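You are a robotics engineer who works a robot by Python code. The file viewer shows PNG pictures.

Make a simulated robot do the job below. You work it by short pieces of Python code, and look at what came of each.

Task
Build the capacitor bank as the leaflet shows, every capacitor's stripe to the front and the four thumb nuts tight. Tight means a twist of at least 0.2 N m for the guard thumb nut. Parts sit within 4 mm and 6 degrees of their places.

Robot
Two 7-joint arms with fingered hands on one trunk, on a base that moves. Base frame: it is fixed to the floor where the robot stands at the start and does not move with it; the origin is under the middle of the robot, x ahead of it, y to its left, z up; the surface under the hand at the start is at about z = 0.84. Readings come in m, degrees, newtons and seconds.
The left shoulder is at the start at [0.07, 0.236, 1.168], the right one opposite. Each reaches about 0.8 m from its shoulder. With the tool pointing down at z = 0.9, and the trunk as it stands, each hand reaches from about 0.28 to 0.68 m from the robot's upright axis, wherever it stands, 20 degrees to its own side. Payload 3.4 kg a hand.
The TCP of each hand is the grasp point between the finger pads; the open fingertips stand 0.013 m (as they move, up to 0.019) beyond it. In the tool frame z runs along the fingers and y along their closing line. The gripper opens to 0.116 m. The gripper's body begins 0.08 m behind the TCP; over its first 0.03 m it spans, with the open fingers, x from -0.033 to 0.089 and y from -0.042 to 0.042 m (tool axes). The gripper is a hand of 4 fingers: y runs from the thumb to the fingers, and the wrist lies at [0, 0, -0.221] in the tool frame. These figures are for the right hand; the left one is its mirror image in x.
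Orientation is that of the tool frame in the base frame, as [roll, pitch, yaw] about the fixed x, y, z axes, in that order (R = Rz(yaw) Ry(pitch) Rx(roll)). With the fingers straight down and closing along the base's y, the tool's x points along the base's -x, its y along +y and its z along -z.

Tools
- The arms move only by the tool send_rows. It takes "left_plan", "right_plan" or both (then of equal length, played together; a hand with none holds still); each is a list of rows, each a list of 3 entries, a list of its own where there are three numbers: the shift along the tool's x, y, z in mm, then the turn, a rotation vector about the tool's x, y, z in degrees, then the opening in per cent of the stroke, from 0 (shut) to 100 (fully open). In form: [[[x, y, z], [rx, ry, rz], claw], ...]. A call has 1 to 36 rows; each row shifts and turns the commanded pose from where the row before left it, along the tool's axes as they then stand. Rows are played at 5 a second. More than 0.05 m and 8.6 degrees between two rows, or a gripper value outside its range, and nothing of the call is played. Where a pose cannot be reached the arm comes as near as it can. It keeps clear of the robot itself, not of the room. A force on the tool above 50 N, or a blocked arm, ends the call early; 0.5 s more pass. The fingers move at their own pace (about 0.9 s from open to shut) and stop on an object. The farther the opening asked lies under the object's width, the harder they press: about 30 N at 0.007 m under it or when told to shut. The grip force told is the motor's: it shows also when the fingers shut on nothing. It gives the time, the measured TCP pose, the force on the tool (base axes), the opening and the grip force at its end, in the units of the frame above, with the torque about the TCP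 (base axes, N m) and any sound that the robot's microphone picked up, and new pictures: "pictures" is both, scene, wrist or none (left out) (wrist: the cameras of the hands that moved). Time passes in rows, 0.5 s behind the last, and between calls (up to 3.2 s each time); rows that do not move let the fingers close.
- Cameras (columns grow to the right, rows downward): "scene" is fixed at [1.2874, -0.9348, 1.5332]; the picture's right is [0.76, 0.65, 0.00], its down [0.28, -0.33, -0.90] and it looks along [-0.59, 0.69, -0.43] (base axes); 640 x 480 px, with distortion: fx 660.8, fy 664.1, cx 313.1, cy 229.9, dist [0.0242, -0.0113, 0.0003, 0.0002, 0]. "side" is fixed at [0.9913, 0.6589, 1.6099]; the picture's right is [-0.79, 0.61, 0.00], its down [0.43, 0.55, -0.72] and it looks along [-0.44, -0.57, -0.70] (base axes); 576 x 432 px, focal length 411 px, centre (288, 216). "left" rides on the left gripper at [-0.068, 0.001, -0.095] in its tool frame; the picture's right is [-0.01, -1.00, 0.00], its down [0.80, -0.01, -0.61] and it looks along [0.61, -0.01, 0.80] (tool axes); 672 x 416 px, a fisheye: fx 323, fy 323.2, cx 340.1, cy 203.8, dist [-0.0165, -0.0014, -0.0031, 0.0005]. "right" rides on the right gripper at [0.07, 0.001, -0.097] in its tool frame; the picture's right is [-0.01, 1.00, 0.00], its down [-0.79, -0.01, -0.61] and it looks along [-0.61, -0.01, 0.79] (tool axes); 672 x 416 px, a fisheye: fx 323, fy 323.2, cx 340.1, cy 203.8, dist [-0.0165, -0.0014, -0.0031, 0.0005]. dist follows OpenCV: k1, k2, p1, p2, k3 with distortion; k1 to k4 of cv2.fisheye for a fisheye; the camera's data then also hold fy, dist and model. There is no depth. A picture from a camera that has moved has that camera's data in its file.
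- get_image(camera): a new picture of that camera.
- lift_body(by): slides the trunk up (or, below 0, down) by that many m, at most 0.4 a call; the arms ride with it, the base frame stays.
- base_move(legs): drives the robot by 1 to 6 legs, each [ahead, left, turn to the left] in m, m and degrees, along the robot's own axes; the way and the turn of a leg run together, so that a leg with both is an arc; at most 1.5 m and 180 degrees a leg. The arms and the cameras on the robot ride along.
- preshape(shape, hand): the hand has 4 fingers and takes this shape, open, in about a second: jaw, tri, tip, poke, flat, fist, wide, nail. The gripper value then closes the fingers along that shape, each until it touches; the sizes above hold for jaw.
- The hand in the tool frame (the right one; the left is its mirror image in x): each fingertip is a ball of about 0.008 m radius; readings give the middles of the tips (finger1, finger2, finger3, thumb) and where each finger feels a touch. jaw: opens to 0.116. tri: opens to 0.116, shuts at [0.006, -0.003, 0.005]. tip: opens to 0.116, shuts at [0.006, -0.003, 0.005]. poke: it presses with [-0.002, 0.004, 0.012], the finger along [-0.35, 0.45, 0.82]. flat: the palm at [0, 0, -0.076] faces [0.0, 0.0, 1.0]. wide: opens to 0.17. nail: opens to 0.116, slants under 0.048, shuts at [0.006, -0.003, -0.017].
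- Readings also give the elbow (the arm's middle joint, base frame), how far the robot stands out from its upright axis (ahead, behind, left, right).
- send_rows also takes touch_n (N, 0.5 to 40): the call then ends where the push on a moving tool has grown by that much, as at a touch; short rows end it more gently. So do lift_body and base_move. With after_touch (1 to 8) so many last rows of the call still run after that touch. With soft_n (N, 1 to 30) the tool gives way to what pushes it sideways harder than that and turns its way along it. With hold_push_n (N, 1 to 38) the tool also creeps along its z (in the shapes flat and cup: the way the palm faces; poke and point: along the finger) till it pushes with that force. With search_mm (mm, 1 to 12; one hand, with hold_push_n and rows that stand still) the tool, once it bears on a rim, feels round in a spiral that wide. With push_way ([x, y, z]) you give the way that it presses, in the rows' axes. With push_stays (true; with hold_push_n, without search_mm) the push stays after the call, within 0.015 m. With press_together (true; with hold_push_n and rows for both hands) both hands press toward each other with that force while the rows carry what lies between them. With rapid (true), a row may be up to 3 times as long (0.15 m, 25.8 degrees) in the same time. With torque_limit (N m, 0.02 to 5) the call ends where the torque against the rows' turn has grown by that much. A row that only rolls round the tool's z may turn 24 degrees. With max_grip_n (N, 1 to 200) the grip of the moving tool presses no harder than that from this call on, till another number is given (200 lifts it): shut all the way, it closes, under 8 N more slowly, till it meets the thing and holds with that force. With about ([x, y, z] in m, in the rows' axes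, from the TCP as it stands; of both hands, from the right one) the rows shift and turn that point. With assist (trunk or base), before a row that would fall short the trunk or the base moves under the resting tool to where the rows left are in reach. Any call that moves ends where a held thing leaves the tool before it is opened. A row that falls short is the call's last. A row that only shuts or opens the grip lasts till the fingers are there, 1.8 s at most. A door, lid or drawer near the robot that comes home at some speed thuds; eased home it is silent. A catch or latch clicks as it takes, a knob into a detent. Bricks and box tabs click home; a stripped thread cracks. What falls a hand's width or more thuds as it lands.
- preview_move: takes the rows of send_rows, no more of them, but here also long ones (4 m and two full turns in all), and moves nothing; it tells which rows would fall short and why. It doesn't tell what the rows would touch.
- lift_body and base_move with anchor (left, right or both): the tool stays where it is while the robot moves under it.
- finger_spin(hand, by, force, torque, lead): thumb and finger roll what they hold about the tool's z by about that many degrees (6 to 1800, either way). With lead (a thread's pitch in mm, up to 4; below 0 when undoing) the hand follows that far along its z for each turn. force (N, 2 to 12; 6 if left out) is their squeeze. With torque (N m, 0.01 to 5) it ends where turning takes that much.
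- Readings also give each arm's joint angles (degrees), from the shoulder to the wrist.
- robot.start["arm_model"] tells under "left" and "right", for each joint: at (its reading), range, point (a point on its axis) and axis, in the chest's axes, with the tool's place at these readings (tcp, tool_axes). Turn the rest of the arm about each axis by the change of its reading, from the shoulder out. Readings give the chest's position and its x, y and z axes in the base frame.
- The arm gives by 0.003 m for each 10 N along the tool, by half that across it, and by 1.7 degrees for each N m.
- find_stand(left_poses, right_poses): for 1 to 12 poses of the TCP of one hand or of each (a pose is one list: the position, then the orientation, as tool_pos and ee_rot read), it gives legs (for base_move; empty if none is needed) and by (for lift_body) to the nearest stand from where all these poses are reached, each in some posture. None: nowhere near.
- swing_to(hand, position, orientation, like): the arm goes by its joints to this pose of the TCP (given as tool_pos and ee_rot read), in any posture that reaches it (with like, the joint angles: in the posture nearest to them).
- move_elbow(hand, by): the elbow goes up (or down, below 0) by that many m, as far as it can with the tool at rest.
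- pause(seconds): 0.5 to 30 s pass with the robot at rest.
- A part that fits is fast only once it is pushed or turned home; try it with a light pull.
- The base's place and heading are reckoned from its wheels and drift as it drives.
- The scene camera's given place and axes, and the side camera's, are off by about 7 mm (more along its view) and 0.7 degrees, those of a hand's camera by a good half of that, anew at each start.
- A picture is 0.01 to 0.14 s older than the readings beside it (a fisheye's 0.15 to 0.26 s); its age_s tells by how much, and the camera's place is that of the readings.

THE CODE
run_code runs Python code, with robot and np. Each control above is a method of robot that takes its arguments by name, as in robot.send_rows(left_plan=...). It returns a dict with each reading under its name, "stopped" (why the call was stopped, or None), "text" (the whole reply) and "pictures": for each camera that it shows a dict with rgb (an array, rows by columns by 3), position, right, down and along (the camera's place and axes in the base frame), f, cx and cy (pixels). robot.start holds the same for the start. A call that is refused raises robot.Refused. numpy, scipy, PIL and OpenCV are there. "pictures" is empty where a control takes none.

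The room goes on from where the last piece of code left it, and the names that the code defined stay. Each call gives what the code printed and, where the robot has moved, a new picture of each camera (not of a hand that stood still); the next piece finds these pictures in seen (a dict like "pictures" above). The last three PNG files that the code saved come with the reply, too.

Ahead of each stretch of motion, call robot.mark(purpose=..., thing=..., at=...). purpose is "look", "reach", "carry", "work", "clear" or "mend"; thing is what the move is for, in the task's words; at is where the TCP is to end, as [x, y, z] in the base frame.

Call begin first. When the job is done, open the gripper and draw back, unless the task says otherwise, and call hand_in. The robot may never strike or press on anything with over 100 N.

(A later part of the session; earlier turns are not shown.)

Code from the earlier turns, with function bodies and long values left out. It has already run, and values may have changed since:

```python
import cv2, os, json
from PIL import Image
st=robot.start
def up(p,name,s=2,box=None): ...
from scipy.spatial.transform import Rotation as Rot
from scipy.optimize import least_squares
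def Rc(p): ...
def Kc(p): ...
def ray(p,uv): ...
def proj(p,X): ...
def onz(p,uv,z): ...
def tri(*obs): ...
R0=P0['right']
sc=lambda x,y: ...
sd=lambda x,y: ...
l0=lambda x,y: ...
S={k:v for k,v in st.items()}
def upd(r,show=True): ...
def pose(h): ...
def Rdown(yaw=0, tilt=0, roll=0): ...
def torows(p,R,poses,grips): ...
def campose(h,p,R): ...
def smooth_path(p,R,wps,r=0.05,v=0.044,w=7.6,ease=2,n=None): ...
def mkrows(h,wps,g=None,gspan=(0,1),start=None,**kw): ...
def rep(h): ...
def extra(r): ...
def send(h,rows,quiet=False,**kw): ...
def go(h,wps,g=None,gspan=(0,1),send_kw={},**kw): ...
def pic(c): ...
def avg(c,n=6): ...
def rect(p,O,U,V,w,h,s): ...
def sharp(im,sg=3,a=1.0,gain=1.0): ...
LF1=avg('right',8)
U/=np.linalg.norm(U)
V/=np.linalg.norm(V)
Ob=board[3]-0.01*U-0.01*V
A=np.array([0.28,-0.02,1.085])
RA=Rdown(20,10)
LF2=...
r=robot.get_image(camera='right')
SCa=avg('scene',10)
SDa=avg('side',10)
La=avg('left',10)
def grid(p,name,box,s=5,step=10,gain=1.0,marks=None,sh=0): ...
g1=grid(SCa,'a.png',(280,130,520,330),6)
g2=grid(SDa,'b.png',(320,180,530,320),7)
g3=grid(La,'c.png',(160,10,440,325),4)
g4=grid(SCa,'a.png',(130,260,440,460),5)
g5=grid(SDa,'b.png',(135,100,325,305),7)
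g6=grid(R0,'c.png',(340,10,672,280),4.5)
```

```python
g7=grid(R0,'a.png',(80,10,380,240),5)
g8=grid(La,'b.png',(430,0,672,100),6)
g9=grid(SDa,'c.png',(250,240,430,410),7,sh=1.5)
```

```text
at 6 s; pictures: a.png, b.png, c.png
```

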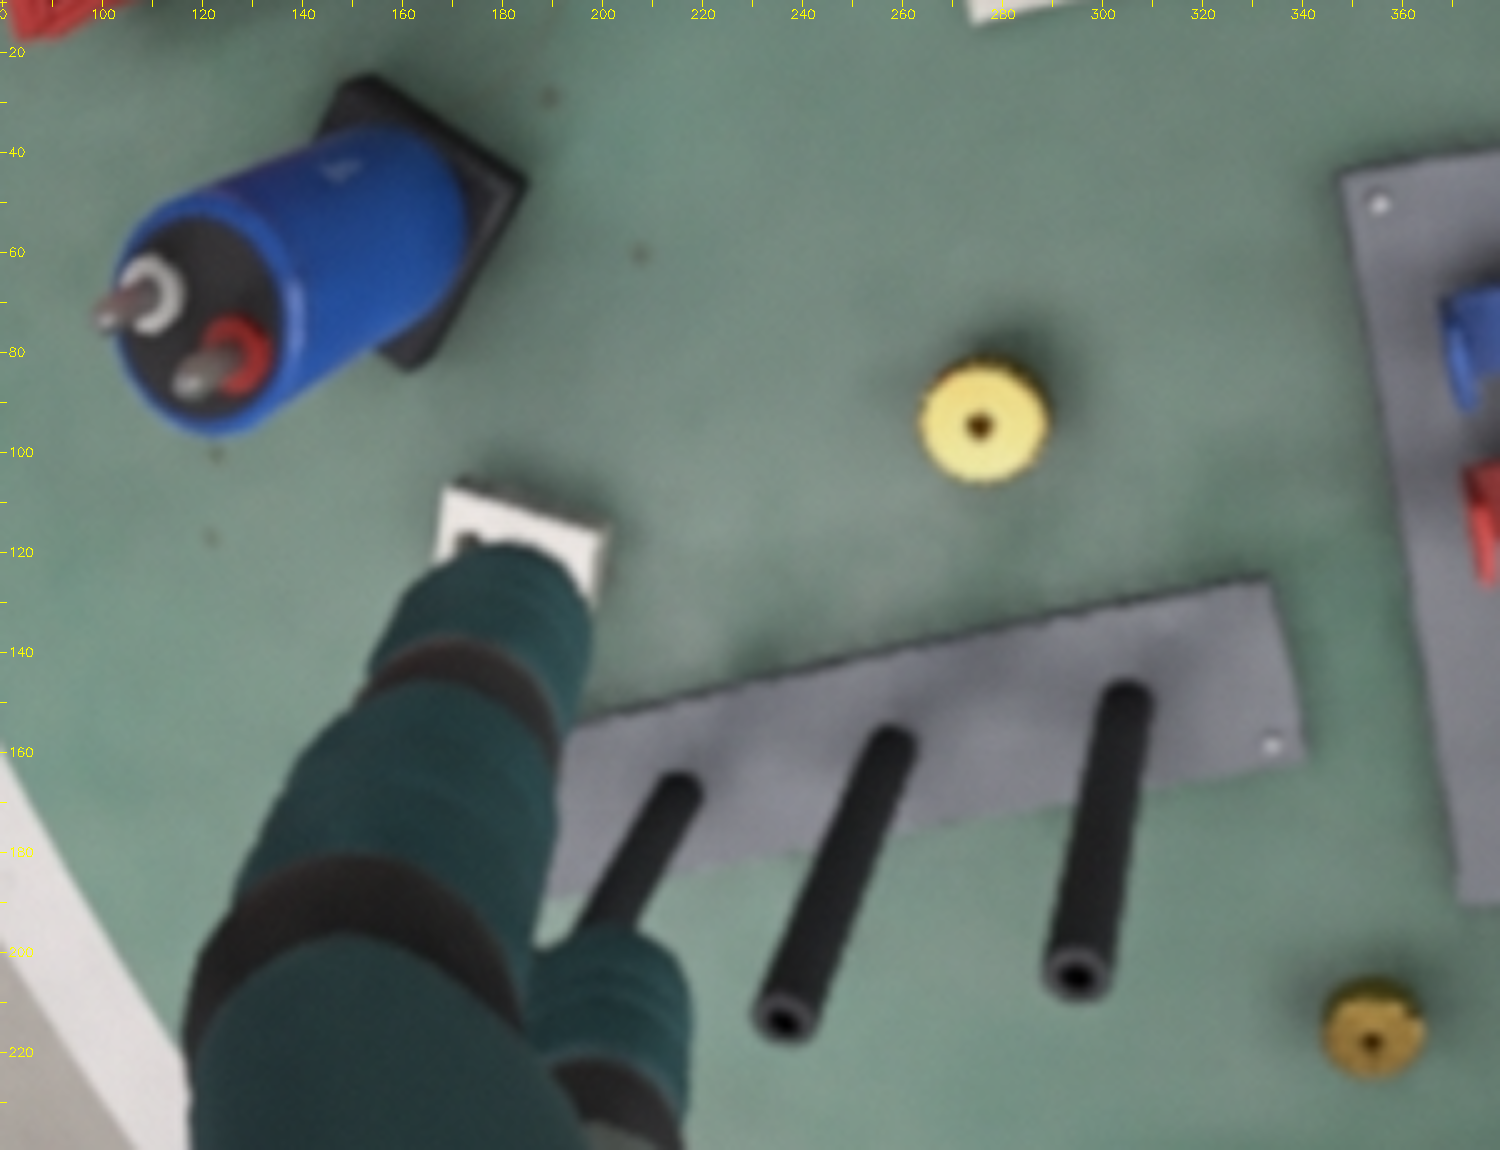

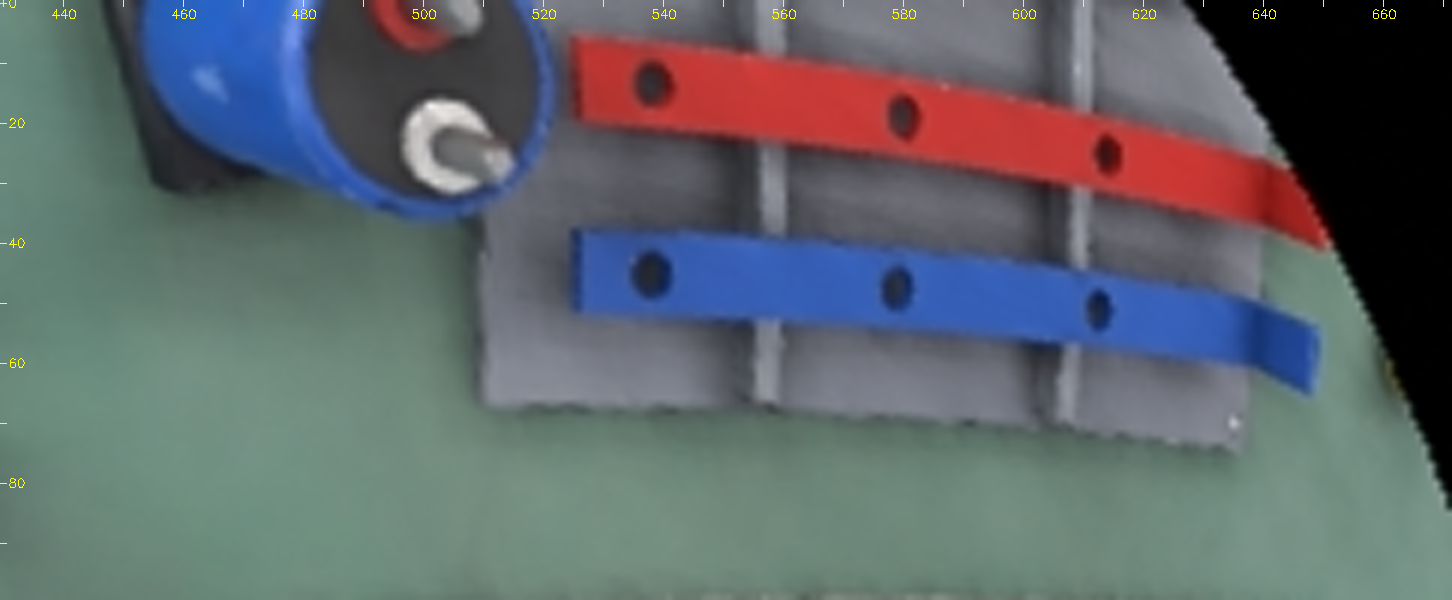

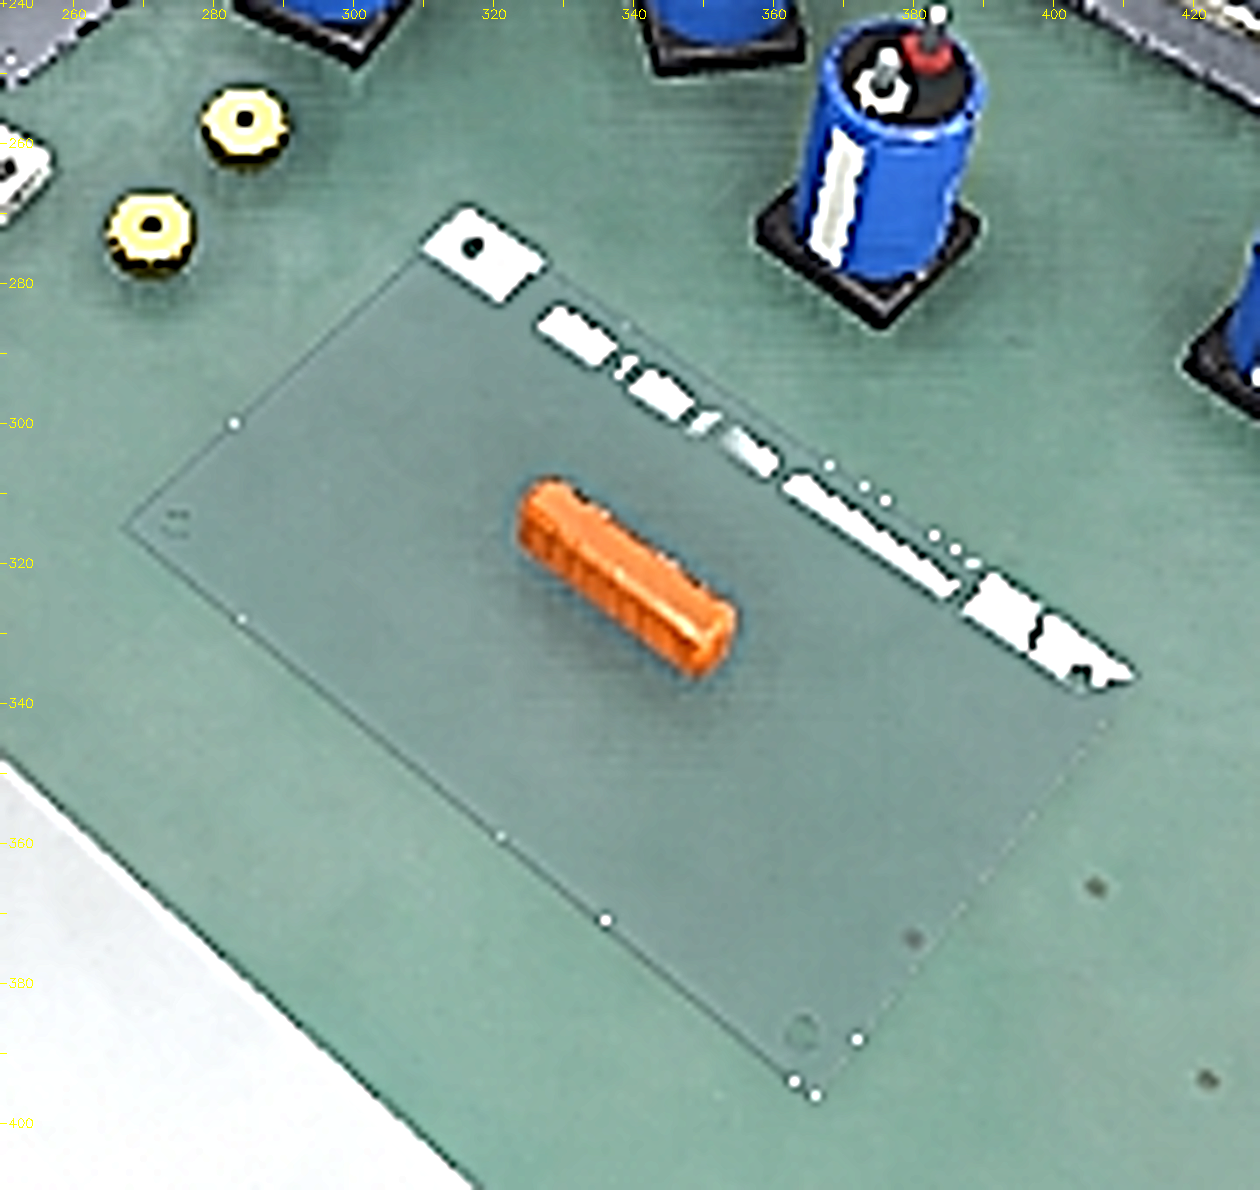

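```python
g10=lambda X,Y:((X+0.5)/6-0.5+490,(Y+0.5)/6-0.5)
OB=[]
def ob(n,**kw):
    m={'g1':('sc',g1),'g4':('sc',g4),'g2':('sd',g2),'g5':('sd',g5),'g9':('sd',g9),'g3':('La',g3),'g8':('La',g8),'g6':('R0',g6),'g7':('R0',g7),'g10':('LF2',g10)}
    for k,v in kw.items(): OB.append((n,m[k][0],np.array(m[k][1](*v))))
ob('B1',g4=(846,220),g5=(791,599),g6=(426,266),g8=(1099,309)); ob('B2',g4=(937,143),g5=(917,679),g6=(696,245),g8=(897,288)); ob('B3',g4=(1020,69),g5=(1051,763),g6=(929,236),g8=(652,275))
ob('R1',g4=(932,249),g5=(718,648),g6=(434,420),g8=(1108,155)); ob('R2',g4=(1023,170),g5=(841,728),g6=(694,396),g8=(903,117)); ob('R3',g4=(1106,94),g5=(973,817),g6=(919,383),g8=(654,85))
ob('K1',g4=(1018,325),g5=(567,681),g6=(338,625)); ob('K2',g4=(1108,239),g5=(689,766),g6=(592,593)); ob('K3',g4=(1192,158),g5=(819,853))
ob('K4',g4=(1124,360),g5=(481,737),g6=(345,763)); ob('K5',g4=(1211,271),g5=(599,825),g6=(586,732)); ob('K6',g4=(1291,187),g5=(728,919))
ob('N1',g1=(767,826),g5=(1050,1099),g6=(1152,601)); ob('N2',g1=(918,855),g5=(956,1204),g6=(1134,739)); ob('N3',g5=(519,437),g7=(980,426)); ob('N4',g4=(1132,534),g5=(245,703),g7=(1372,1043))
ob('W1a',g1=(891,947),g5=(808,1148)); ob('W1b',g1=(875,981),g5=(750,1115)); ob('W2a',g4=(334,680),g5=(336,323)); ob('W2b',g4=(407,659))
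ob('T1',g4=(794,262),g5=(355,344),g7=(1077,976)); ob('T2',g4=(690,349),g5=(262,283),g7=(785,1022)); ob('T3',g4=(575,445),g5=(174,226)); ob('T4',g4=(449,552),g5=(92,173))
ob('S1',g4=(673,328),g5=(709,514),g6=(71,184),g8=(1234,423)); ob('S2',g4=(891,493),g7=(1273,745))
ob('tFL',g1=(270,78),g2=(1380,157),g3=(274,1215)); ob('tBL',g1=(545,124),g2=(1207,396)); ob('tBR',g1=(297,282),g3=(870,845)); ob('tFR',g3=(914,1170),g10=(745,548))
ob('bBL',g1=(539,380),g2=(1083,643),g3=(211,710)); ob('bBR',g1=(296,564),g2=(478,312),g3=(841,601)); ob('bFL',g2=(1249,408),g3=(343,979),g10=(933,568)); ob('bFR',g2=(664,122),g3=(887,910),g10=(356,228))
ob('X1',g1=(247,447),g2=(770,305),g3=(646,812),g10=(503,632)); ob('X2',g1=(320,398),g2=(950,397),g3=(461,839),g10=(676,712))
ob('C1w',g1=(746,266),g2=(876,610)); ob('C1r',g1=(698,254),g2=(919,567))
ob('C2w',g1=(730,383),g2=(399,476),g3=(504,210)); ob('C2r',g1=(676,372),g2=(448,433),g3=(522,309))
ob('C3w',g1=(476,426),g2=(290,231),g3=(946,430)); ob('C3r',g1=(496,446),g2=(220,237),g3=(1011,348))
ob('C4w',g1=(525,579),g5=(1161,742),g6=(1331,481),g8=(503,162)); ob('C4r',g1=(590,587),g5=(1126,785),g6=(1322,565),g8=(468,16))
ob('C5w',g1=(1093,764),g5=(597,1057)); ob('C5r',g1=(1163,780),g5=(537,1098))
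ob('C6w',g4=(87,346),g5=(466,65),g7=(105,319)); ob('C6r',g4=(165,340),g5=(455,97),g7=(188,384))
ob('GFR',g9=(473,246)); ob('GBR',g9=(177,523)); ob('GBL',g9=(803,1032)); ob('GFL',g9=(1081,677),g1=(1033,537))
ob('D1',g4=(337,547),g7=(640,254)); 
VIEWS={'sc':('scene',SCa),'sd':('side',SDa),'La':('left',La),'R0':('right',R0),'LF2':('right',LF2)}
def corr(p,x):
    c=dict(p); R=Rc(p); c['position']=p['position']+R@x[:3]; R2=R@Rot.from_rotvec(x[3:6]).as_matrix()
    c['right'],c['down'],c['along']=R2.T; return c
def zgroup(n):
    if n[0] in 'BRK': return 'bar'
    return n[0]
CN=['scene','side','left','right']
def bundle(OB,VIEWS,extra_res=None):
    names=sorted({o[0] for o in OB}); groups=sorted({zgroup(n) for n in names})
    X0={}
    for n in names:
        o=[(VIEWS[v][1],uv) for m,v,uv in OB if m==n]
        X0[n]=tri(*o)[0] if len(o)>1 else onz(o[0][0],o[0][1],0.845)
    z0=[np.mean([X0[n][2] for n in names if zgroup(n)==g]) for g in groups]
    x0=np.r_[np.zeros(24),z0,np.array([X0[n][:2] for n in names]).ravel()]
    ng=len(groups)
    def unpack(x):
        C={c:x[6*i:6*i+6] for i,c in enumerate(CN)}
        Z=dict(zip(groups,x[24:24+ng])); XY=x[24+ng:].reshape(-1,2)
        return C,{n:np.r_[XY[i],Z[zgroup(n)]] for i,n in enumerate(names)}
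    def res(x):
        C,X=unpack(x); out=[]
        for v,(c,p) in VIEWS.items():
            o=[(m,uv) for m,vv,uv in OB if vv==v]
            if o: out.append(((proj(corr(p,C[c]),[X[m] for m,_ in o])-np.array([uv for _,uv in o]))/0.35).ravel())
        for c in CN:
            s=(0.006,0.008) if c in('scene','side') else (0.0025,0.005)
            out.append(C[c]/np.repeat(s,3))
        if extra_res: out.append(extra_res(C,X))
        return np.concatenate(out)
    s=least_squares(res,x0,loss='soft_l1',x_scale=0.001)
    C,X=unpack(s.x); cov=np.linalg.inv(s.jac.T@s.jac)
    return C,X,s,np.sqrt(np.diag(cov))
CAL,X,s,sg=bundle(OB,VIEWS)
print('rms',np.sqrt(np.mean(s.fun**2)))
for i,c in enumerate(CN): print(c,CAL[c][:3]*1000,np.degrees(CAL[c][3:]),sg[6*i:6*i+3]*1000)
for n in X: print(n,X[n],[(v,np.round(proj(corr(VIEWS[v][1],CAL[VIEWS[v][0]]),X[n])[0]-uv,1).tolist()) for m,v,uv in OB if m==n])
```

```text
rms 0.6540632971581932
scene [ 0.7166  3.5165 17.5148] [ 0.4608 -0.4035  0.0986] [3.2642 2.575  5.1706]
side [1.3478 2.4066 7.4753] [-0.0967  0.0777 -0.216 ] [3.4605 2.8925 4.5699]
left [-0.756   0.0479 -6.9895] [ 0.0912 -0.3852 -0.2759] [2.0952 1.7688 2.91  ]
right [-0.5256  1.3963  1.0077] [-0.2945  0.0113  0.1046] [1.7527 2.3731 1.8371]
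B1 [ 0.5363 -0.1137  0.8551] [('sc', [0.0, 0.5]), ('sd', [0.1, 0.4]), ('R0', [-0.1, 0.0]), ('La', [-0.3, 0.2])]
B2 [ 0.5236 -0.045   0.8551] [('sc', [-0.0, 0.1]), ('sd', [-0.1, 0.1]), ('R0', [0.1, -0.1]), ('La', [0.1, -0.0])]
B3 [0.5102 0.0241 0.8551] [('sc', [-0.0, 0.2]), ('sd', [-0.1, -0.1]), ('R0', [0.2, 0.0]), ('La', [0.0, -0.0])]
C1r [0.3843 0.4308 0.9395] [('sc', [0.1, -0.5]), ('sd', [-0.1, -0.1])]
C1w [0.4076 0.433  0.9395] [('sc', [0.2, -0.8]), ('sd', [-0.0, -0.2])]
C2r [0.4572 0.3093 0.9395] [('sc', [0.2, -0.1]), ('sd', [-0.2, 0.3]), ('La', [0.1, 0.1])]
C2w [0.4805 0.3122 0.9395] [('sc', [0.0, 0.1]), ('sd', [0.3, -0.1]), ('La', [0.0, -0.1])]
C3r [0.4501 0.2005 0.9395] [('sc', [0.2, 0.3]), ('sd', [-0.1, -0.7]), ('La', [-0.1, 0.1])]
C3w [0.4294 0.2136 0.9395] [('sc', [-0.2, -0.3]), ('sd', [0.3, -0.5]), ('La', [-0.0, -0.2])]
C4r [0.5512 0.1203 0.9395] [('sc', [-0.0, 0.1]), ('sd', [0.1, 0.2]), ('R0', [-0.1, -0.6]), ('La', [0.0, -0.2])]
C4w [0.5293 0.1114 0.9395] [('sc', [-0.1, 0.0]), ('sd', [0.0, 0.4]), ('R0', [-0.6, -0.1]), ('La', [-0.1, -0.0])]
C5r [0.7749 0.1193 0.9395] [('sc', [-0.0, 0.1]), ('sd', [0.1, 0.0])]
C5w [0.7522 0.1157 0.9395] [('sc', [0.1, -0.1]), ('sd', [-0.0, -0.1])]
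C6r [ 0.5125 -0.4096  0.9395] [('sc', [-0.2, 0.0]), ('sd', [-0.1, -0.9]), ('R0', [0.2, 0.0])]
C6w [ 0.4962 -0.427   0.9395] [('sc', [0.1, -0.2]), ('sd', [0.3, -0.2]), ('R0', [-0.2, 0.1])]
D1 [ 0.5235 -0.3584  0.8358] [('sc', [-0.0, -0.0]), ('R0', [0.0, 0.0])]
GBL [0.6752 0.4874 0.8395] [('sd', [-0.0, -0.0])]
GBR [0.7157 0.2604 0.8395] [('sd', [-0.0, 0.0])]
GFL [0.537  0.4629 0.8395] [('sd', [-0.2, 0.3]), ('sc', [-0.4, -0.3])]
GFR [0.5755 0.2349 0.8395] [('sd', [-0.0, -0.0])]
K1 [ 0.632  -0.126   0.8551] [('sc', [-0.1, 0.0]), ('sd', [0.2, 0.1]), ('R0', [-0.0, 0.1])]
K2 [ 0.6202 -0.0572  0.8551] [('sc', [-0.1, -0.1]), ('sd', [-0.0, -0.1]), ('R0', [0.0, 0.1])]
K3 [0.6081 0.0125 0.8551] [('sc', [-0.2, -0.1]), ('sd', [-0.1, 0.4])]
K4 [ 0.6747 -0.1189  0.8551] [('sc', [-0.4, -0.1]), ('sd', [-0.0, -0.1]), ('R0', [0.1, 0.3])]
K5 [ 0.6634 -0.0499  0.8551] [('sc', [-0.1, -0.2]), ('sd', [0.1, 0.0]), ('R0', [-0.0, 0.2])]
K6 [0.6516 0.0195 0.8551] [('sc', [-0.0, 0.1]), ('sd', [0.0, 0.0])]
N1 [0.6085 0.1537 0.8517] [('sc', [-0.1, -0.0]), ('sd', [0.1, -0.1]), ('R0', [0.0, 0.1])]
N2 [0.6604 0.1707 0.8517] [('sc', [-0.1, -0.2]), ('sd', [-0.1, 0.0]), ('R0', [0.0, 0.1])]
N3 [ 0.5669 -0.28    0.8517] [('sd', [-0.0, -0.0]), ('R0', [0.0, -0.0])]
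N4 [ 0.7376 -0.1945  0.8517] [('sc', [0.0, 0.1]), ('sd', [-0.3, 0.2]), ('R0', [0.0, -0.4])]
R1 [ 0.5749 -0.1076  0.8551] [('sc', [0.0, 0.4]), ('sd', [0.1, -0.0]), ('R0', [-0.0, 0.0]), ('La', [-0.1, 0.1])]
R2 [ 0.5629 -0.0386  0.8551] [('sc', [-0.1, -0.0]), ('sd', [0.1, 0.3]), ('R0', [0.1, 0.0]), ('La', [0.3, -0.0])]
R3 [0.5509 0.0306 0.8551] [('sc', [-0.0, 0.3]), ('sd', [0.1, 0.0]), ('R0', [0.1, 0.1]), ('La', [0.1, 0.0])]
S1 [ 0.5227 -0.1952  0.8421] [('sc', [0.1, -0.1]), ('sd', [0.7, -0.1]), ('R0', [-0.1, 0.0]), ('La', [0.1, -0.1])]
S2 [ 0.6527 -0.2194  0.8421] [('sc', [0.2, 0.0]), ('R0', [-0.1, -0.1])]
T1 [ 0.6414 -0.2536  0.9471] [('sc', [0.1, -0.3]), ('sd', [-0.2, -0.2]), ('R0', [-0.0, -0.0])]
T2 [ 0.652  -0.3126  0.9471] [('sc', [0.2, 0.0]), ('sd', [-0.2, 0.1]), ('R0', [-0.1, -0.2])]
T3 [ 0.6617 -0.3717  0.9471] [('sc', [-0.0, 0.1]), ('sd', [0.1, 0.1])]
T4 [ 0.6719 -0.4307  0.9471] [('sc', [-0.0, -0.0]), ('sd', [-0.0, -0.0])]
W1a [0.6834 0.1175 0.8461] [('sc', [0.1, -0.1]), ('sd', [-0.0, -0.1])]
W1b [0.6914 0.0941 0.8461] [('sc', [-0.1, 0.0]), ('sd', [-0.0, 0.1])]
W2a [ 0.5873 -0.412   0.8461] [('sc', [-0.0, 0.0]), ('sd', [0.0, 0.0])]
W2b [ 0.5969 -0.3902  0.8461] [('sc', [-0.0, 0.0])]
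X1 [0.2461 0.2917 0.8542] [('sc', [-0.5, 0.5]), ('sd', [0.2, -0.3]), ('La', [-0.3, 0.3]), ('LF2', [-0.6, 0.3])]
X2 [0.2326 0.3609 0.8542] [('sc', [0.1, -0.2]), ('sd', [0.3, -0.0]), ('La', [0.0, -0.0]), ('LF2', [-0.4, -0.1])]
bBL [0.286  0.452  0.8476] [('sc', [-0.3, 0.3]), ('sd', [-0.6, 0.1]), ('La', [-0.4, 0.2])]
bBR [0.3305 0.2258 0.8476] [('sc', [0.1, -0.0]), ('sd', [-0.4, 0.2]), ('La', [-0.0, 0.2])]
bFL [0.1473 0.4252 0.8476] [('sd', [-0.5, 0.1]), ('La', [-0.1, -0.1]), ('LF2', [0.3, -0.1])]
bFR [0.1929 0.1983 0.8476] [('sd', [-0.1, 0.1]), ('La', [0.2, -0.0]), ('LF2', [0.2, 0.0])]
tBL [0.2867 0.4521 0.9699] [('sc', [0.3, 0.1]), ('sd', [0.1, -0.5])]
tBR [0.3303 0.2269 0.9699] [('sc', [0.4, 0.1]), ('La', [0.1, 0.1])]
tFL [0.148  0.426  0.9699] [('sc', [0.1, -0.1]), ('sd', [0.2, 0.1]), ('La', [0.2, -0.1])]
tFR [0.192  0.1999 0.9699] [('La', [0.1, -1.1]), ('LF2', [0.3, -0.0])]
at 6 s; pictures: none, as the robot has not moved
```

```python
def cal(p,c): return corr(p,CAL[c])
def tips_world(h,rd):
    R=Rot.from_euler('xyz',rd[h+'_ee_rot'],degrees=True); return np.array(rd[h+'_tool_pos'])+R.apply(np.array(rd[h+'_fingertips']))
def sphere_outline(p,Xc,r,n=24):
    d=Xc-p['position']; D=np.linalg.norm(d); d/=D; a=np.cross(d,[0,0,1.]); a/=np.linalg.norm(a); b=np.cross(d,a)
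    t=np.linspace(0,2*np.pi,n,endpoint=False); rr=r*D/np.sqrt(D*D-r*r)
    return proj(p,Xc+rr*(np.cos(t)[:,None]*a+np.sin(t)[:,None]*b))
ims=[]
for h,p in(('left',La),('right',R0)):
    pc=cal(p,h); T=tips_world(h,st); row=[]
    for t in T:
        u=proj(pc,t)[0]; box=(int(u[0])-32,int(u[1])-32,int(u[0])+32,int(u[1])+32)
        grid(p,'t.png',box,6,marks=np.r_[sphere_outline(pc,t,0.008),[u]],gain=1.4); row.append(np.array(Image.open('t.png'))); print(h,u)
    ims.append(np.hstack(row))
Image.fromarray(np.vstack(ims)).save('a.png'); os.remove('t.png')
```

```text
left [183.1382 150.784 ]
left [201.9644 223.1409]
left [485.2192 225.9332]
left [508.3983 155.4165]
right [515.6147 142.1298]
right [492.5186 219.2969]
right [197.0188 221.4702]
right [172.3538 146.1482]
at 6 s; pictures: a.png
```

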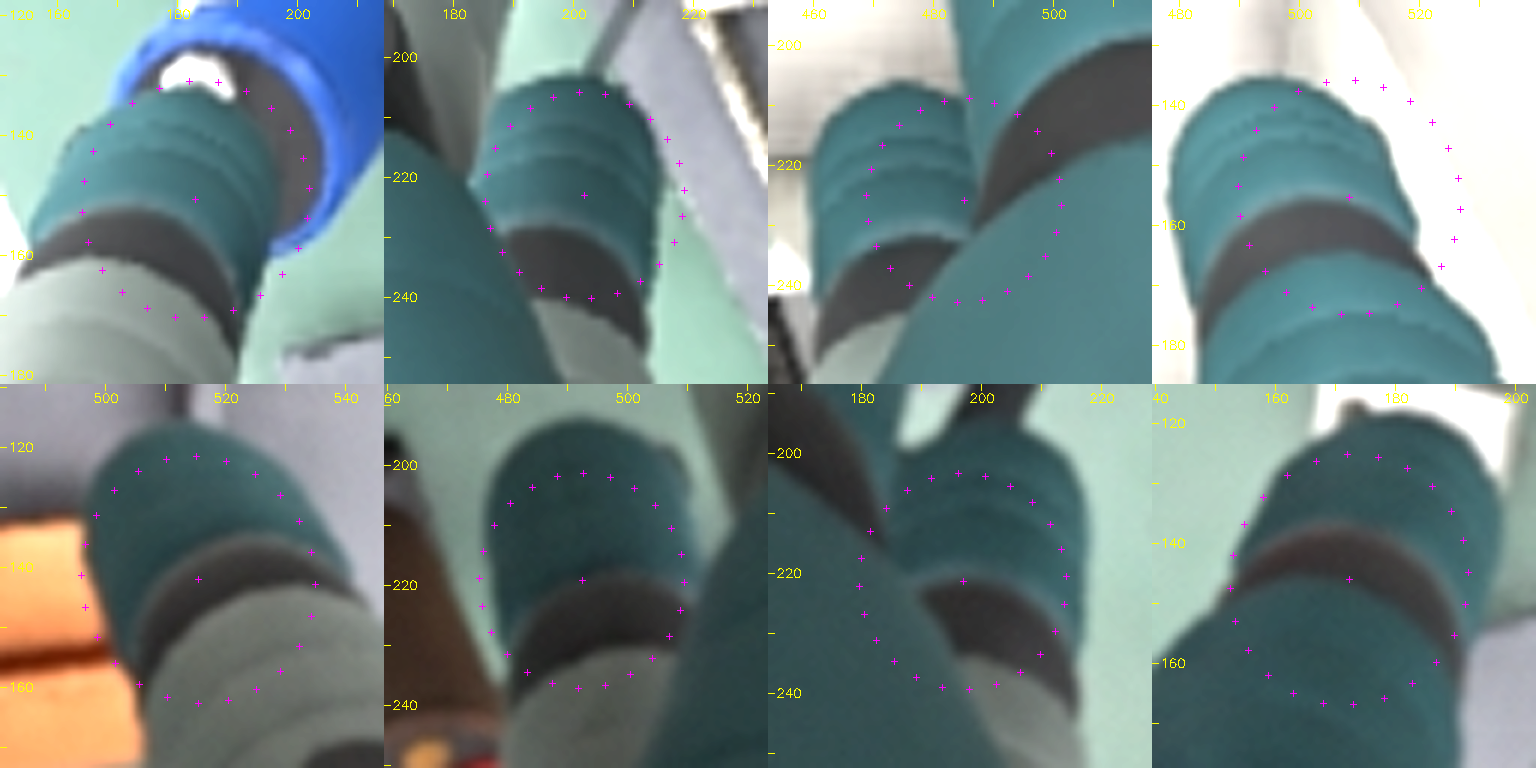

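```python
TO={('left',0):((151,118),0,0,[(130,97),(160,88),(200,88),(240,103),(268,140),(279,190)]),
('left',1):((169,191),384,0,[(492,120),(520,88),(575,74),(625,87),(655,125),(665,170)]),
('left',2):((453,193),768,0,[(812,170),(822,125),(850,95),(900,82),(950,93)]),
('left',3):((476,123),1152,0,[(1170,170),(1180,125),(1215,90),(1265,77),(1320,90),(1360,118)]),
('right',0):((483,110),0,384,[(83,520),(92,470),(125,435),(175,421),(230,433),(280,468)]),
('right',1):((460,187),384,384,[(484,510),(495,465),(530,432),(582,420),(635,435),(675,470)]),
('right',2):((165,189),768,384,[(897,475),(930,440),(990,423),(1045,440),(1078,480),(1087,520)]),
('right',3):((140,114),1152,384,[(1290,455),(1330,422),(1390,410),(1450,425),(1490,470),(1502,515)])}
TIPO={k:(np.array(v[3],float)-[v[1],v[2]]+0.5)/6-0.5+v[0] for k,v in TO.items()}
def tipres(C,r=0.008,dz=0.0,sig=0.0004):
    out=[]
    for (h,i),uv in TIPO.items():
        p=corr(La if h=='left' else R0,C[h]); t=tips_world(h,st)[i]+[0,0,-dz]
        d=ray(p,uv); w=t-p['position']; out.append((np.linalg.norm(np.cross(d,w),axis=1)-r)/sig)
    return np.concatenate(out)
for r_,dz in[(0.008,0),(0.0078,0),(0.008,0.001),(0.008,-0.001),(0.008,0.002)]:
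    C_,X_,s,sg=bundle(OB,VIEWS,lambda C,X:tipres(C,r_,dz))
    print(r_,dz,'cost',s.cost,'tiprms mm',np.sqrt(np.mean(tipres(C_,r_,dz)**2))*0.4, 'D1',X_['D1'],'X1',X_['X1'],'T4',X_['T4'])
    for i,c in enumerate(CN): print('  ',c,C_[c][:3]*1000,np.degrees(C_[c][3:]),sg[6*i:6*i+3]*1000)
```

```text
0.008 0 cost 65.71526790450926 tiprms mm 0.3518438557643718 D1 [ 0.525  -0.3595  0.8411] X1 [0.2477 0.2885 0.8595] T4 [ 0.673  -0.4315  0.9518]
   scene [ 2.0409  1.3625 16.9861] [ 0.5107 -0.4711  0.1608] [2.0519 1.4664 2.4017]
   side [-3.1581 -1.7793  7.5424] [-0.0783  0.1775 -0.2698] [1.9203 2.0798 1.4129]
   left [  2.9482   0.8797 -11.6203] [-0.0406 -0.4456 -0.3023] [0.3492 0.3432 0.3315]
   right [-1.4849  4.9893 -1.2361] [-0.3302 -0.0677  0.0668] [0.3107 0.3757 0.3051]
0.0078 0 cost 65.36816954915963 tiprms mm 0.3428773585510443 D1 [ 0.5251 -0.3595  0.8414] X1 [0.2476 0.2885 0.8598] T4 [ 0.6731 -0.4314  0.9521]
   scene [ 2.3091  1.2025 16.9184] [ 0.5142 -0.483   0.1546] [2.0616 1.4619 2.3995]
   side [-2.9019 -2.002   7.32  ] [-0.08    0.1658 -0.2802] [1.9138 2.0828 1.4108]
   left [  2.9275   1.1618 -11.7783] [-0.034  -0.4394 -0.3155] [0.3451 0.3442 0.3252]
   right [-1.5085  5.3054 -1.3734] [-0.3073 -0.0559  0.0545] [0.3062 0.3766 0.2936]
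0.008 0.001 cost 65.16098042138985 tiprms mm 0.3514803231523268 D1 [ 0.525  -0.3594  0.8402] X1 [0.2479 0.2885 0.8586] T4 [ 0.6729 -0.4315  0.9508]
   scene [ 1.8344  2.2574 17.6049] [ 0.5119 -0.4618  0.1612] [2.0494 1.4705 2.4   ]
   side [-3.1069 -1.1353  8.3542] [-0.0805  0.1747 -0.2641] [1.9187 2.0706 1.4126]
   left [  2.953    0.2896 -10.8258] [-0.0337 -0.4488 -0.2963] [0.349  0.3426 0.3314]
   right [-1.489   4.3901 -0.4505] [-0.3287 -0.0652  0.0704] [0.3107 0.3758 0.3049]
0.008 -0.001 cost 66.44983417225018 tiprms mm 0.35227930881334146 D1 [ 0.525  -0.3595  0.8421] X1 [0.2476 0.2885 0.8604] T4 [ 0.6731 -0.4315  0.9528]
   scene [ 2.2451  0.469  16.3649] [ 0.5095 -0.4802  0.1605] [2.055  1.4644 2.4037]
   side [-3.2084 -2.4286  6.7283] [-0.0764  0.1802 -0.2753] [1.9219 2.0915 1.4129]
   left [  2.9434   1.4711 -12.4153] [-0.0473 -0.4426 -0.3083] [0.3493 0.344  0.3316]
   right [-1.4795  5.5881 -2.0243] [-0.332  -0.0707  0.0632] [0.3107 0.3758 0.3055]
0.008 0.002 cost 64.81537620935829 tiprms mm 0.35119741207292693 D1 [ 0.5249 -0.3594  0.8392] X1 [0.248  0.2886 0.8577] T4 [ 0.6729 -0.4314  0.9499]
   scene [ 1.627   3.1568 18.2246] [ 0.5134 -0.4526  0.1617] [2.0475 1.4755 2.399 ]
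   side [-3.0555 -0.4951  9.1652] [-0.0829  0.1719 -0.2583] [1.9172 2.0648 1.4123]
   left [  2.958   -0.3003 -10.0315] [-0.0267 -0.4519 -0.2903] [0.349  0.3426 0.3313]
   right [-1.4924  3.791   0.3339] [-0.3271 -0.0628  0.074 ] [0.3109 0.3758 0.3053]
at 6 s; pictures: none, as the robot has not moved
```

```python
CAL,X,s,sg=bundle(OB,VIEWS,lambda C,X:tipres(C,0.008,0.001))
TA=np.radians(11.3); TR=Rot.from_euler('z',TA)
w2t=lambda p:TR.inv().apply(p); t2w=lambda p:TR.apply(p)
for n in X: print(n,X[n],w2t(X[n]))
h1=grid(SCa,'a.png',(60,30,280,320),4); h2=grid(SDa,'b.png',(330,0,576,220),5)
```

```text
B1 [ 0.5377 -0.1156  0.8593] [ 0.5046 -0.2187  0.8593]
B2 [ 0.525  -0.0471  0.8593] [ 0.5056 -0.1491  0.8593]
B3 [0.5116 0.0216 0.8593] [ 0.506  -0.079   0.8593]
C1r [0.386  0.427  0.9434] [0.4621 0.3431 0.9434]
C1w [0.4093 0.4293 0.9434] [0.4855 0.3408 0.9434]
C2r [0.459  0.3059 0.9434] [0.51   0.21   0.9434]
C2w [0.4822 0.3087 0.9434] [0.5334 0.2083 0.9434]
C3r [0.4518 0.1973 0.9434] [0.4817 0.1049 0.9434]
C3w [0.4312 0.2104 0.9434] [0.464  0.1218 0.9434]
C4r [0.5527 0.1174 0.9434] [0.5649 0.0068 0.9434]
C4w [0.5307 0.1085 0.9434] [0.5417 0.0024 0.9434]
C5r [0.7757 0.1164 0.9434] [ 0.7835 -0.0379  0.9434]
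C5w [0.7531 0.1128 0.9434] [ 0.7606 -0.0369  0.9434]
C6r [ 0.514  -0.4104  0.9434] [ 0.4236 -0.5032  0.9434]
C6w [ 0.4976 -0.4278  0.9434] [ 0.4042 -0.517   0.9434]
D1 [ 0.525  -0.3594  0.8402] [ 0.4444 -0.4553  0.8402]
GBL [0.6763 0.4835 0.8437] [0.7579 0.3416 0.8437]
GBR [0.7166 0.2572 0.8437] [0.7531 0.1118 0.8437]
GFL [0.5383 0.459  0.8437] [0.6178 0.3447 0.8437]
GFR [0.5768 0.2317 0.8437] [0.611  0.1142 0.8437]
K1 [ 0.6331 -0.1278  0.8593] [ 0.5958 -0.2494  0.8593]
K2 [ 0.6213 -0.0593  0.8593] [ 0.5976 -0.1799  0.8593]
K3 [0.6092 0.0101 0.8593] [ 0.5994 -0.1095  0.8593]
K4 [ 0.6756 -0.1208  0.8593] [ 0.6389 -0.2508  0.8593]
K5 [ 0.6644 -0.052   0.8593] [ 0.6413 -0.1812  0.8593]
K6 [0.6526 0.0171 0.8593] [ 0.6433 -0.1111  0.8593]
N1 [0.6097 0.1507 0.8558] [0.6274 0.0283 0.8558]
N2 [0.6614 0.1676 0.8558] [0.6814 0.0347 0.8558]
N3 [ 0.5683 -0.2813  0.8558] [ 0.5021 -0.3872  0.8558]
N4 [ 0.7384 -0.1961  0.8558] [ 0.6857 -0.337   0.8558]
R1 [ 0.5761 -0.1095  0.8593] [ 0.5435 -0.2202  0.8593]
R2 [ 0.5642 -0.0408  0.8593] [ 0.5453 -0.1506  0.8593]
R3 [0.5522 0.028  0.8593] [ 0.547  -0.0807  0.8593]
S1 [ 0.5241 -0.1968  0.8463] [ 0.4754 -0.2956  0.8463]
S2 [ 0.6538 -0.2209  0.8463] [ 0.5978 -0.3447  0.8463]
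T1 [ 0.6426 -0.2548  0.9508] [ 0.5802 -0.3758  0.9508]
T2 [ 0.6532 -0.3137  0.9508] [ 0.579  -0.4356  0.9508]
T3 [ 0.6628 -0.3727  0.9508] [ 0.5769 -0.4953  0.9508]
T4 [ 0.6729 -0.4315  0.9508] [ 0.5754 -0.555   0.9508]
W1a [0.6843 0.1147 0.8502] [ 0.6935 -0.0217  0.8502]
W1b [0.6924 0.0914 0.8502] [ 0.6968 -0.0461  0.8502]
W2a [ 0.5884 -0.4128  0.8502] [ 0.4961 -0.5201  0.8502]
W2b [ 0.5981 -0.3911  0.8502] [ 0.5098 -0.5007  0.8502]
X1 [0.2479 0.2885 0.8586] [0.2996 0.2344 0.8586]
X2 [0.2343 0.3576 0.8586] [0.2999 0.3047 0.8586]
bBL [0.2879 0.4484 0.8523] [0.3702 0.3833 0.8523]
bBR [0.3325 0.2227 0.8523] [0.3697 0.1532 0.8523]
bFL [0.1493 0.4218 0.8523] [0.229  0.3844 0.8523]
bFR [0.1948 0.1957 0.8523] [0.2294 0.1537 0.8523]
tBL [0.2889 0.4483 0.9745] [0.3712 0.383  0.9745]
tBR [0.3327 0.2237 0.9745] [0.3701 0.1542 0.9745]
tFL [0.1504 0.4225 0.9745] [0.2302 0.3848 0.9745]
tFR [0.1937 0.1968 0.9745] [0.2285 0.155  0.9745]
at 6 s; pictures: a.png, b.png
```

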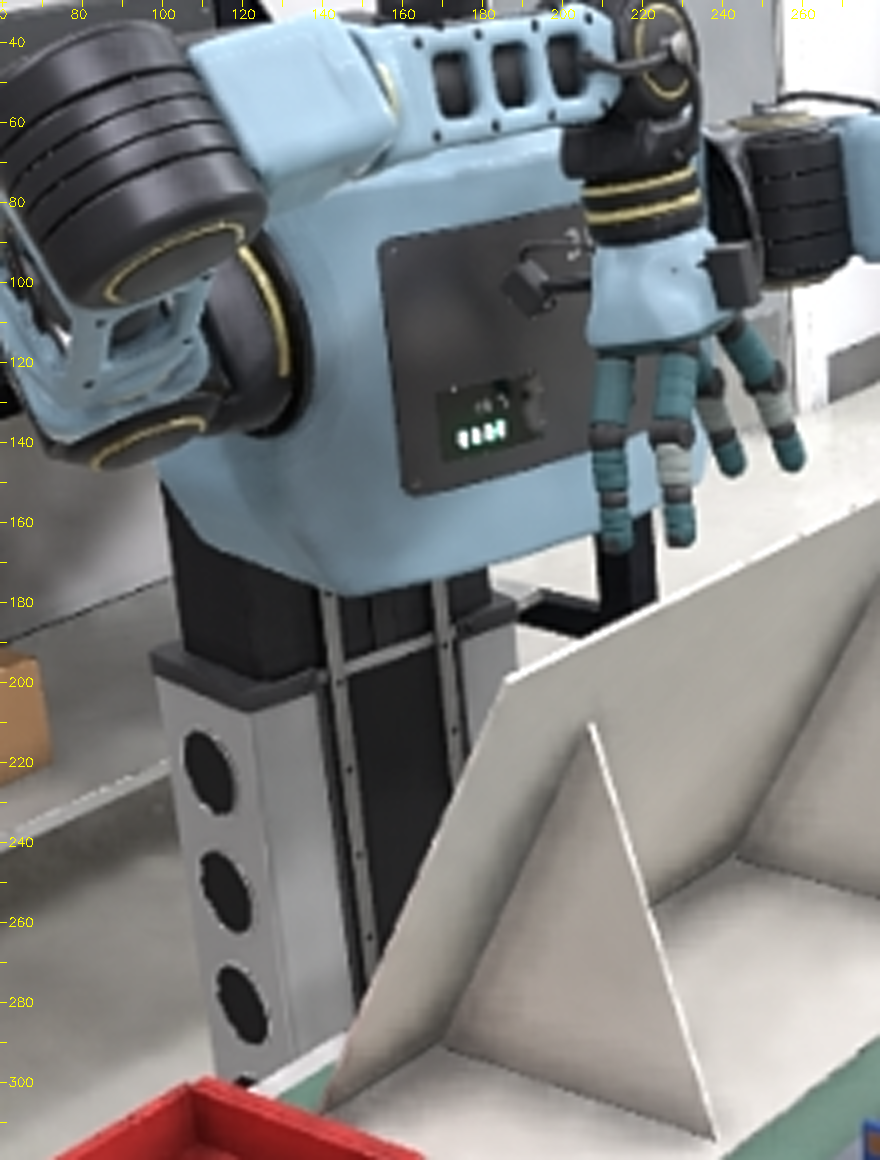

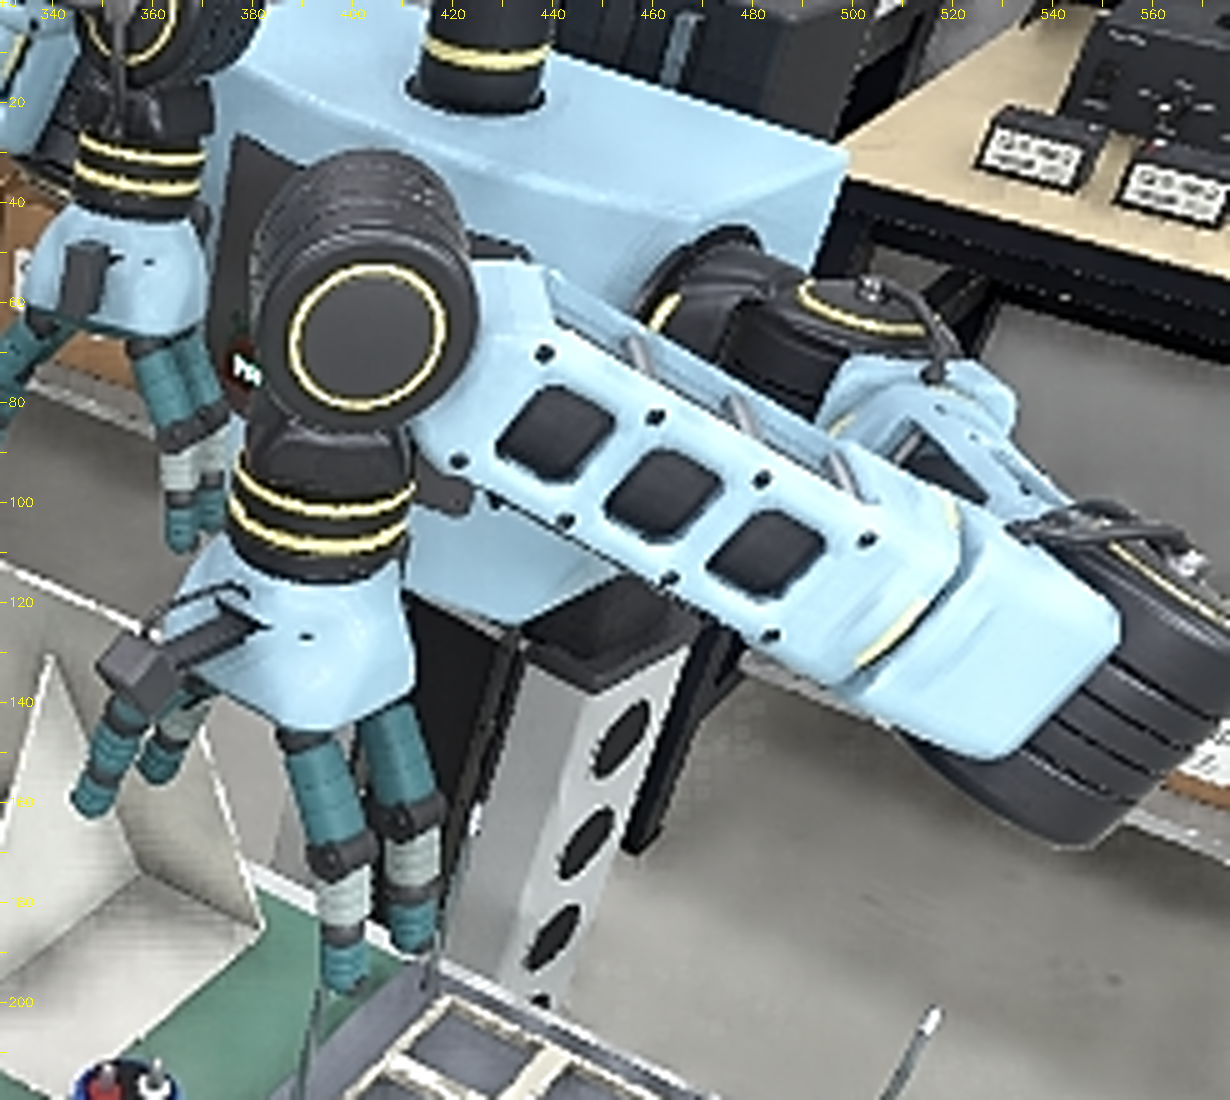

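```python
sc_=cal(SCa,'scene'); sd_=cal(SDa,'side')
# symmetric points: right one seen by scene, left one seen by side
def sym(uvR,uvL):
    f=lambda x:np.r_[proj(sc_,[x[0],-x[1]-0.001,x[2]])[0]-uvR,proj(sd_,[x[0],x[1]-0.001,x[2]])[0]-uvL]
    s=least_squares(f,[0,0.1,1.0]); return s.x,s.fun
print('col front',sym(h1(250,712),h2(595,692))); print('col back',sym(h1(158,680),h2(685,652)))
print('chest bottom front',sym(h1(345,596),h2(510,622)))
print('chest top front',sym(h1(300,195),h2(690,222)))
print('table corner',w2t(onz(sd_,sd(1386,612),0.84)),w2t(onz(sd_,sd(340,88),0.84)))
print('board top',w2t(tri((sc_,sc(563,297)),(sd_,sd(415,35)))[0]), w2t(onz(sc_,sc(944,111),1.102)))
AM=st['arm_model']
def fk(h,q,allp=False):
    m=AM[h]; R=np.eye(3); t=np.zeros(3); pts=[]
    for i in range(7):
        p=np.array(m['point'][i]); a=np.array(m['axis'][i]); a=a/np.linalg.norm(a)
        pts.append(R@p+t)
        Ri=Rot.from_rotvec(a*np.radians(q[i]-m['at'][i])).as_matrix()
        t=R@(p-Ri@p)+t; R=R@Ri
    P=R@np.array(m['tcp'])+t; Rt=R@np.array(m['tool_axes']).T
    return (P,Rt,np.array(pts)) if allp else (P,Rt)
P,Rt,pts=fk('right',S['right_joint angles'],True); print(P+S['chest position'],S['right_tool_pos'],Rot.from_matrix(Rt).as_euler('xyz',degrees=True),pts+S['chest position'])
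for e in(2,10,20,30,45,60,144):
    q=list(AM['left']['at']); q[3]=e; pts=fk('left',q,True)[2]; print(e,np.linalg.norm(pts[5]-pts[1]))
```

```text
col front (array([-0.0534,  0.1055,  0.8963]), array([-0.8085, -0.1778, -1.0076,  0.0693]))
col back (array([-0.1352,  0.1147,  0.8982]), array([-0.1608, -0.0437, -0.2   ,  0.0211]))
chest bottom front (array([0.0988, 0.1287, 1.014 ]), array([-0.0711, -0.0127, -0.0854,  0.0034]))
chest top front (array([0.1468, 0.1724, 1.2501]), array([-6.1748, -1.7316, -6.7276,  0.7636]))
table corner [0.196  0.5308 0.84  ] [ 0.1686 -0.7486  0.84  ]
board top [ 0.3763 -0.363   1.1035] [0.3868 0.0525 1.102 ]
[ 0.2766 -0.0241  1.092 ] [0.2813, -0.0234, 1.0888] [ 179.9997   10.7177 -159.6536] [[ 0.0687 -0.1695  1.1696]
 [ 0.0687 -0.2364  1.1695]
 [ 0.1297 -0.275   1.2085]
 [ 0.2818 -0.3402  1.309 ]
 [ 0.2832 -0.2395  1.3204]
 [ 0.238  -0.0385  1.3095]
 [ 0.2476 -0.0349  1.2555]]
2 0.5778150276749169
10 0.5797083687257103
20 0.5781141519116619
30 0.5721319339719703
45 0.5550406547594813
60 0.5284825621004727
144 0.23452175459362315
at 6 s; pictures: none, as the robot has not moved
```

```python
def rv2m(w):
    th=np.linalg.norm(w)
    if th<1e-12: return np.eye(3)
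    k=w/th; K=np.array([[0,-k[2],k[1]],[k[2],0,-k[0]],[-k[1],k[0],0]])
    return np.eye(3)+np.sin(th)*K+(1-np.cos(th))*K@K
AMn={h:dict(p=np.array(AM[h]['point']),a=np.array(AM[h]['axis'])/np.linalg.norm(AM[h]['axis'],axis=1)[:,None],at=np.array(AM[h]['at']),rg=np.array(AM[h]['range']),tcp=np.array(AM[h]['tcp']),T=np.array(AM[h]['tool_axes']).T) for h in AM}
def fkj(h,q):
    m=AMn[h]; R=np.eye(3); t=np.zeros(3); pts=np.zeros((7,3)); ax=np.zeros((7,3))
    for i in range(7):
        p=m['p'][i]; pts[i]=R@p+t; ax[i]=R@m['a'][i]
        Ri=rv2m(m['a'][i]*np.radians(q[i]-m['at'][i])); t=R@(p-Ri@p)+t; R=R@Ri
    P=R@m['tcp']+t
    J=np.r_[np.cross(ax,P-pts).T,ax.T]
    return P,R@m['T'],pts,J
def ik(h,q,P,Rm,qref=None,kn=0.0,it=25):
    q=np.array(q,float); rg=AMn[h]['rg']
    for k in range(it):
        p,R,pts,J=fkj(h,q)
        e=np.r_[P-p,0.3*Rot.from_matrix(Rm@R.T).as_rotvec()]; Jw=J*np.array([1,1,1,.3,.3,.3])[:,None]
        free=np.ones(7,bool)
        for _ in range(3):
            Jf=Jw*free; Jp=Jf.T@np.linalg.inv(Jf@Jf.T+1e-5*np.eye(6)); dq=Jp@e
            if qref is not None and k==0: dq+=(np.diag(free*1.)-Jp@Jf)@(kn*np.radians(qref-q))
            bad=((q<=rg[:,0]+1e-6)&(dq<0))|((q>=rg[:,1]-1e-6)&(dq>0))
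            if not bad.any(): break
            free&=~bad
        dq=np.degrees(dq); dq*=min(1,12/max(abs(dq).max(),1e-9)); q=np.clip(q+dq,rg[:,0],rg[:,1])
        if k>0 and np.linalg.norm(e)<2e-4: break
    return q,np.linalg.norm(e)
p0=np.array(st['right_tool_pos']);Rs0=Rot.from_euler('xyz',st['right_ee_rot'],degrees=True)
path1=smooth_path(p0,Rs0,[((0.52,-0.205,1.16),Rdown(2,0)),((0.36,-0.135,1.165),Rdown(8,6)),((0.28,-0.11,1.135),Rdown(10,10))])[0]
path2=smooth_path(*path1[-1],[(A,RA)])[0]
ch=np.array([0.006,0,1.166])
for name,qref,kn in[('minnorm',None,0),('mid',AMn['right']['rg'].mean(1),0.05),('mid',AMn['right']['rg'].mean(1),0.2),('start',AMn['right']['at'],0.2)]:
    q=AMn['right']['at']
    for path in(path1,path2):
        for P,R in path: q,e=ik('right',q,P-ch,R.as_matrix(),qref,kn)
        print(name,kn,q.round(1),e.round(4),fkj('right',q)[2][3]+ch)
print('real [126.3, 46.1, -79.4, 134.3, 124.1, -95.8, -7.4] [122.4, 28.1, -84.5, 130.3, 114.7, -85.6, -7.0]')
```

```text
minnorm 0 [ 112.    43.4  -65.9  134.   119.9 -104.3   -3. ] 0.0 [ 0.2686 -0.4054  1.2589]
minnorm 0 [108.7  24.7 -74.8 129.5 108.  -95.7  -2.4] 0.0002 [ 0.3159 -0.3259  1.2575]
mid 0.05 [ 102.7   39.6  -57.3  134.   117.  -110.7    0.6] 0.0 [ 0.2893 -0.3923  1.2316]
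mid 0.05 [  96.9   20.8  -65.9  129.5  102.3 -106.     0.4] 0.0 [ 0.3338 -0.3093  1.2105]
mid 0.2 [  97.2   36.6  -52.3  134.   115.2 -115.     2.9] 0.0 [ 0.3013 -0.3813  1.2137]
mid 0.2 [  91.9   18.6  -62.4  129.5   99.8 -110.7    1.4] 0.0 [ 0.3391 -0.2995  1.1893]
start 0.2 [ 103.6   40.1  -58.1  134.   117.3 -110.     0.3] 0.0 [ 0.2873 -0.3939  1.2345]
start 0.2 [  97.8   21.2  -66.6  129.5  102.8 -105.2    0.2] 0.0 [ 0.3327 -0.3109  1.2142]
real [126.3, 46.1, -79.4, 134.3, 124.1, -95.8, -7.4] [122.4, 28.1, -84.5, 130.3, 114.7, -85.6, -7.0]
at 6 s; pictures: none, as the robot has not moved
```

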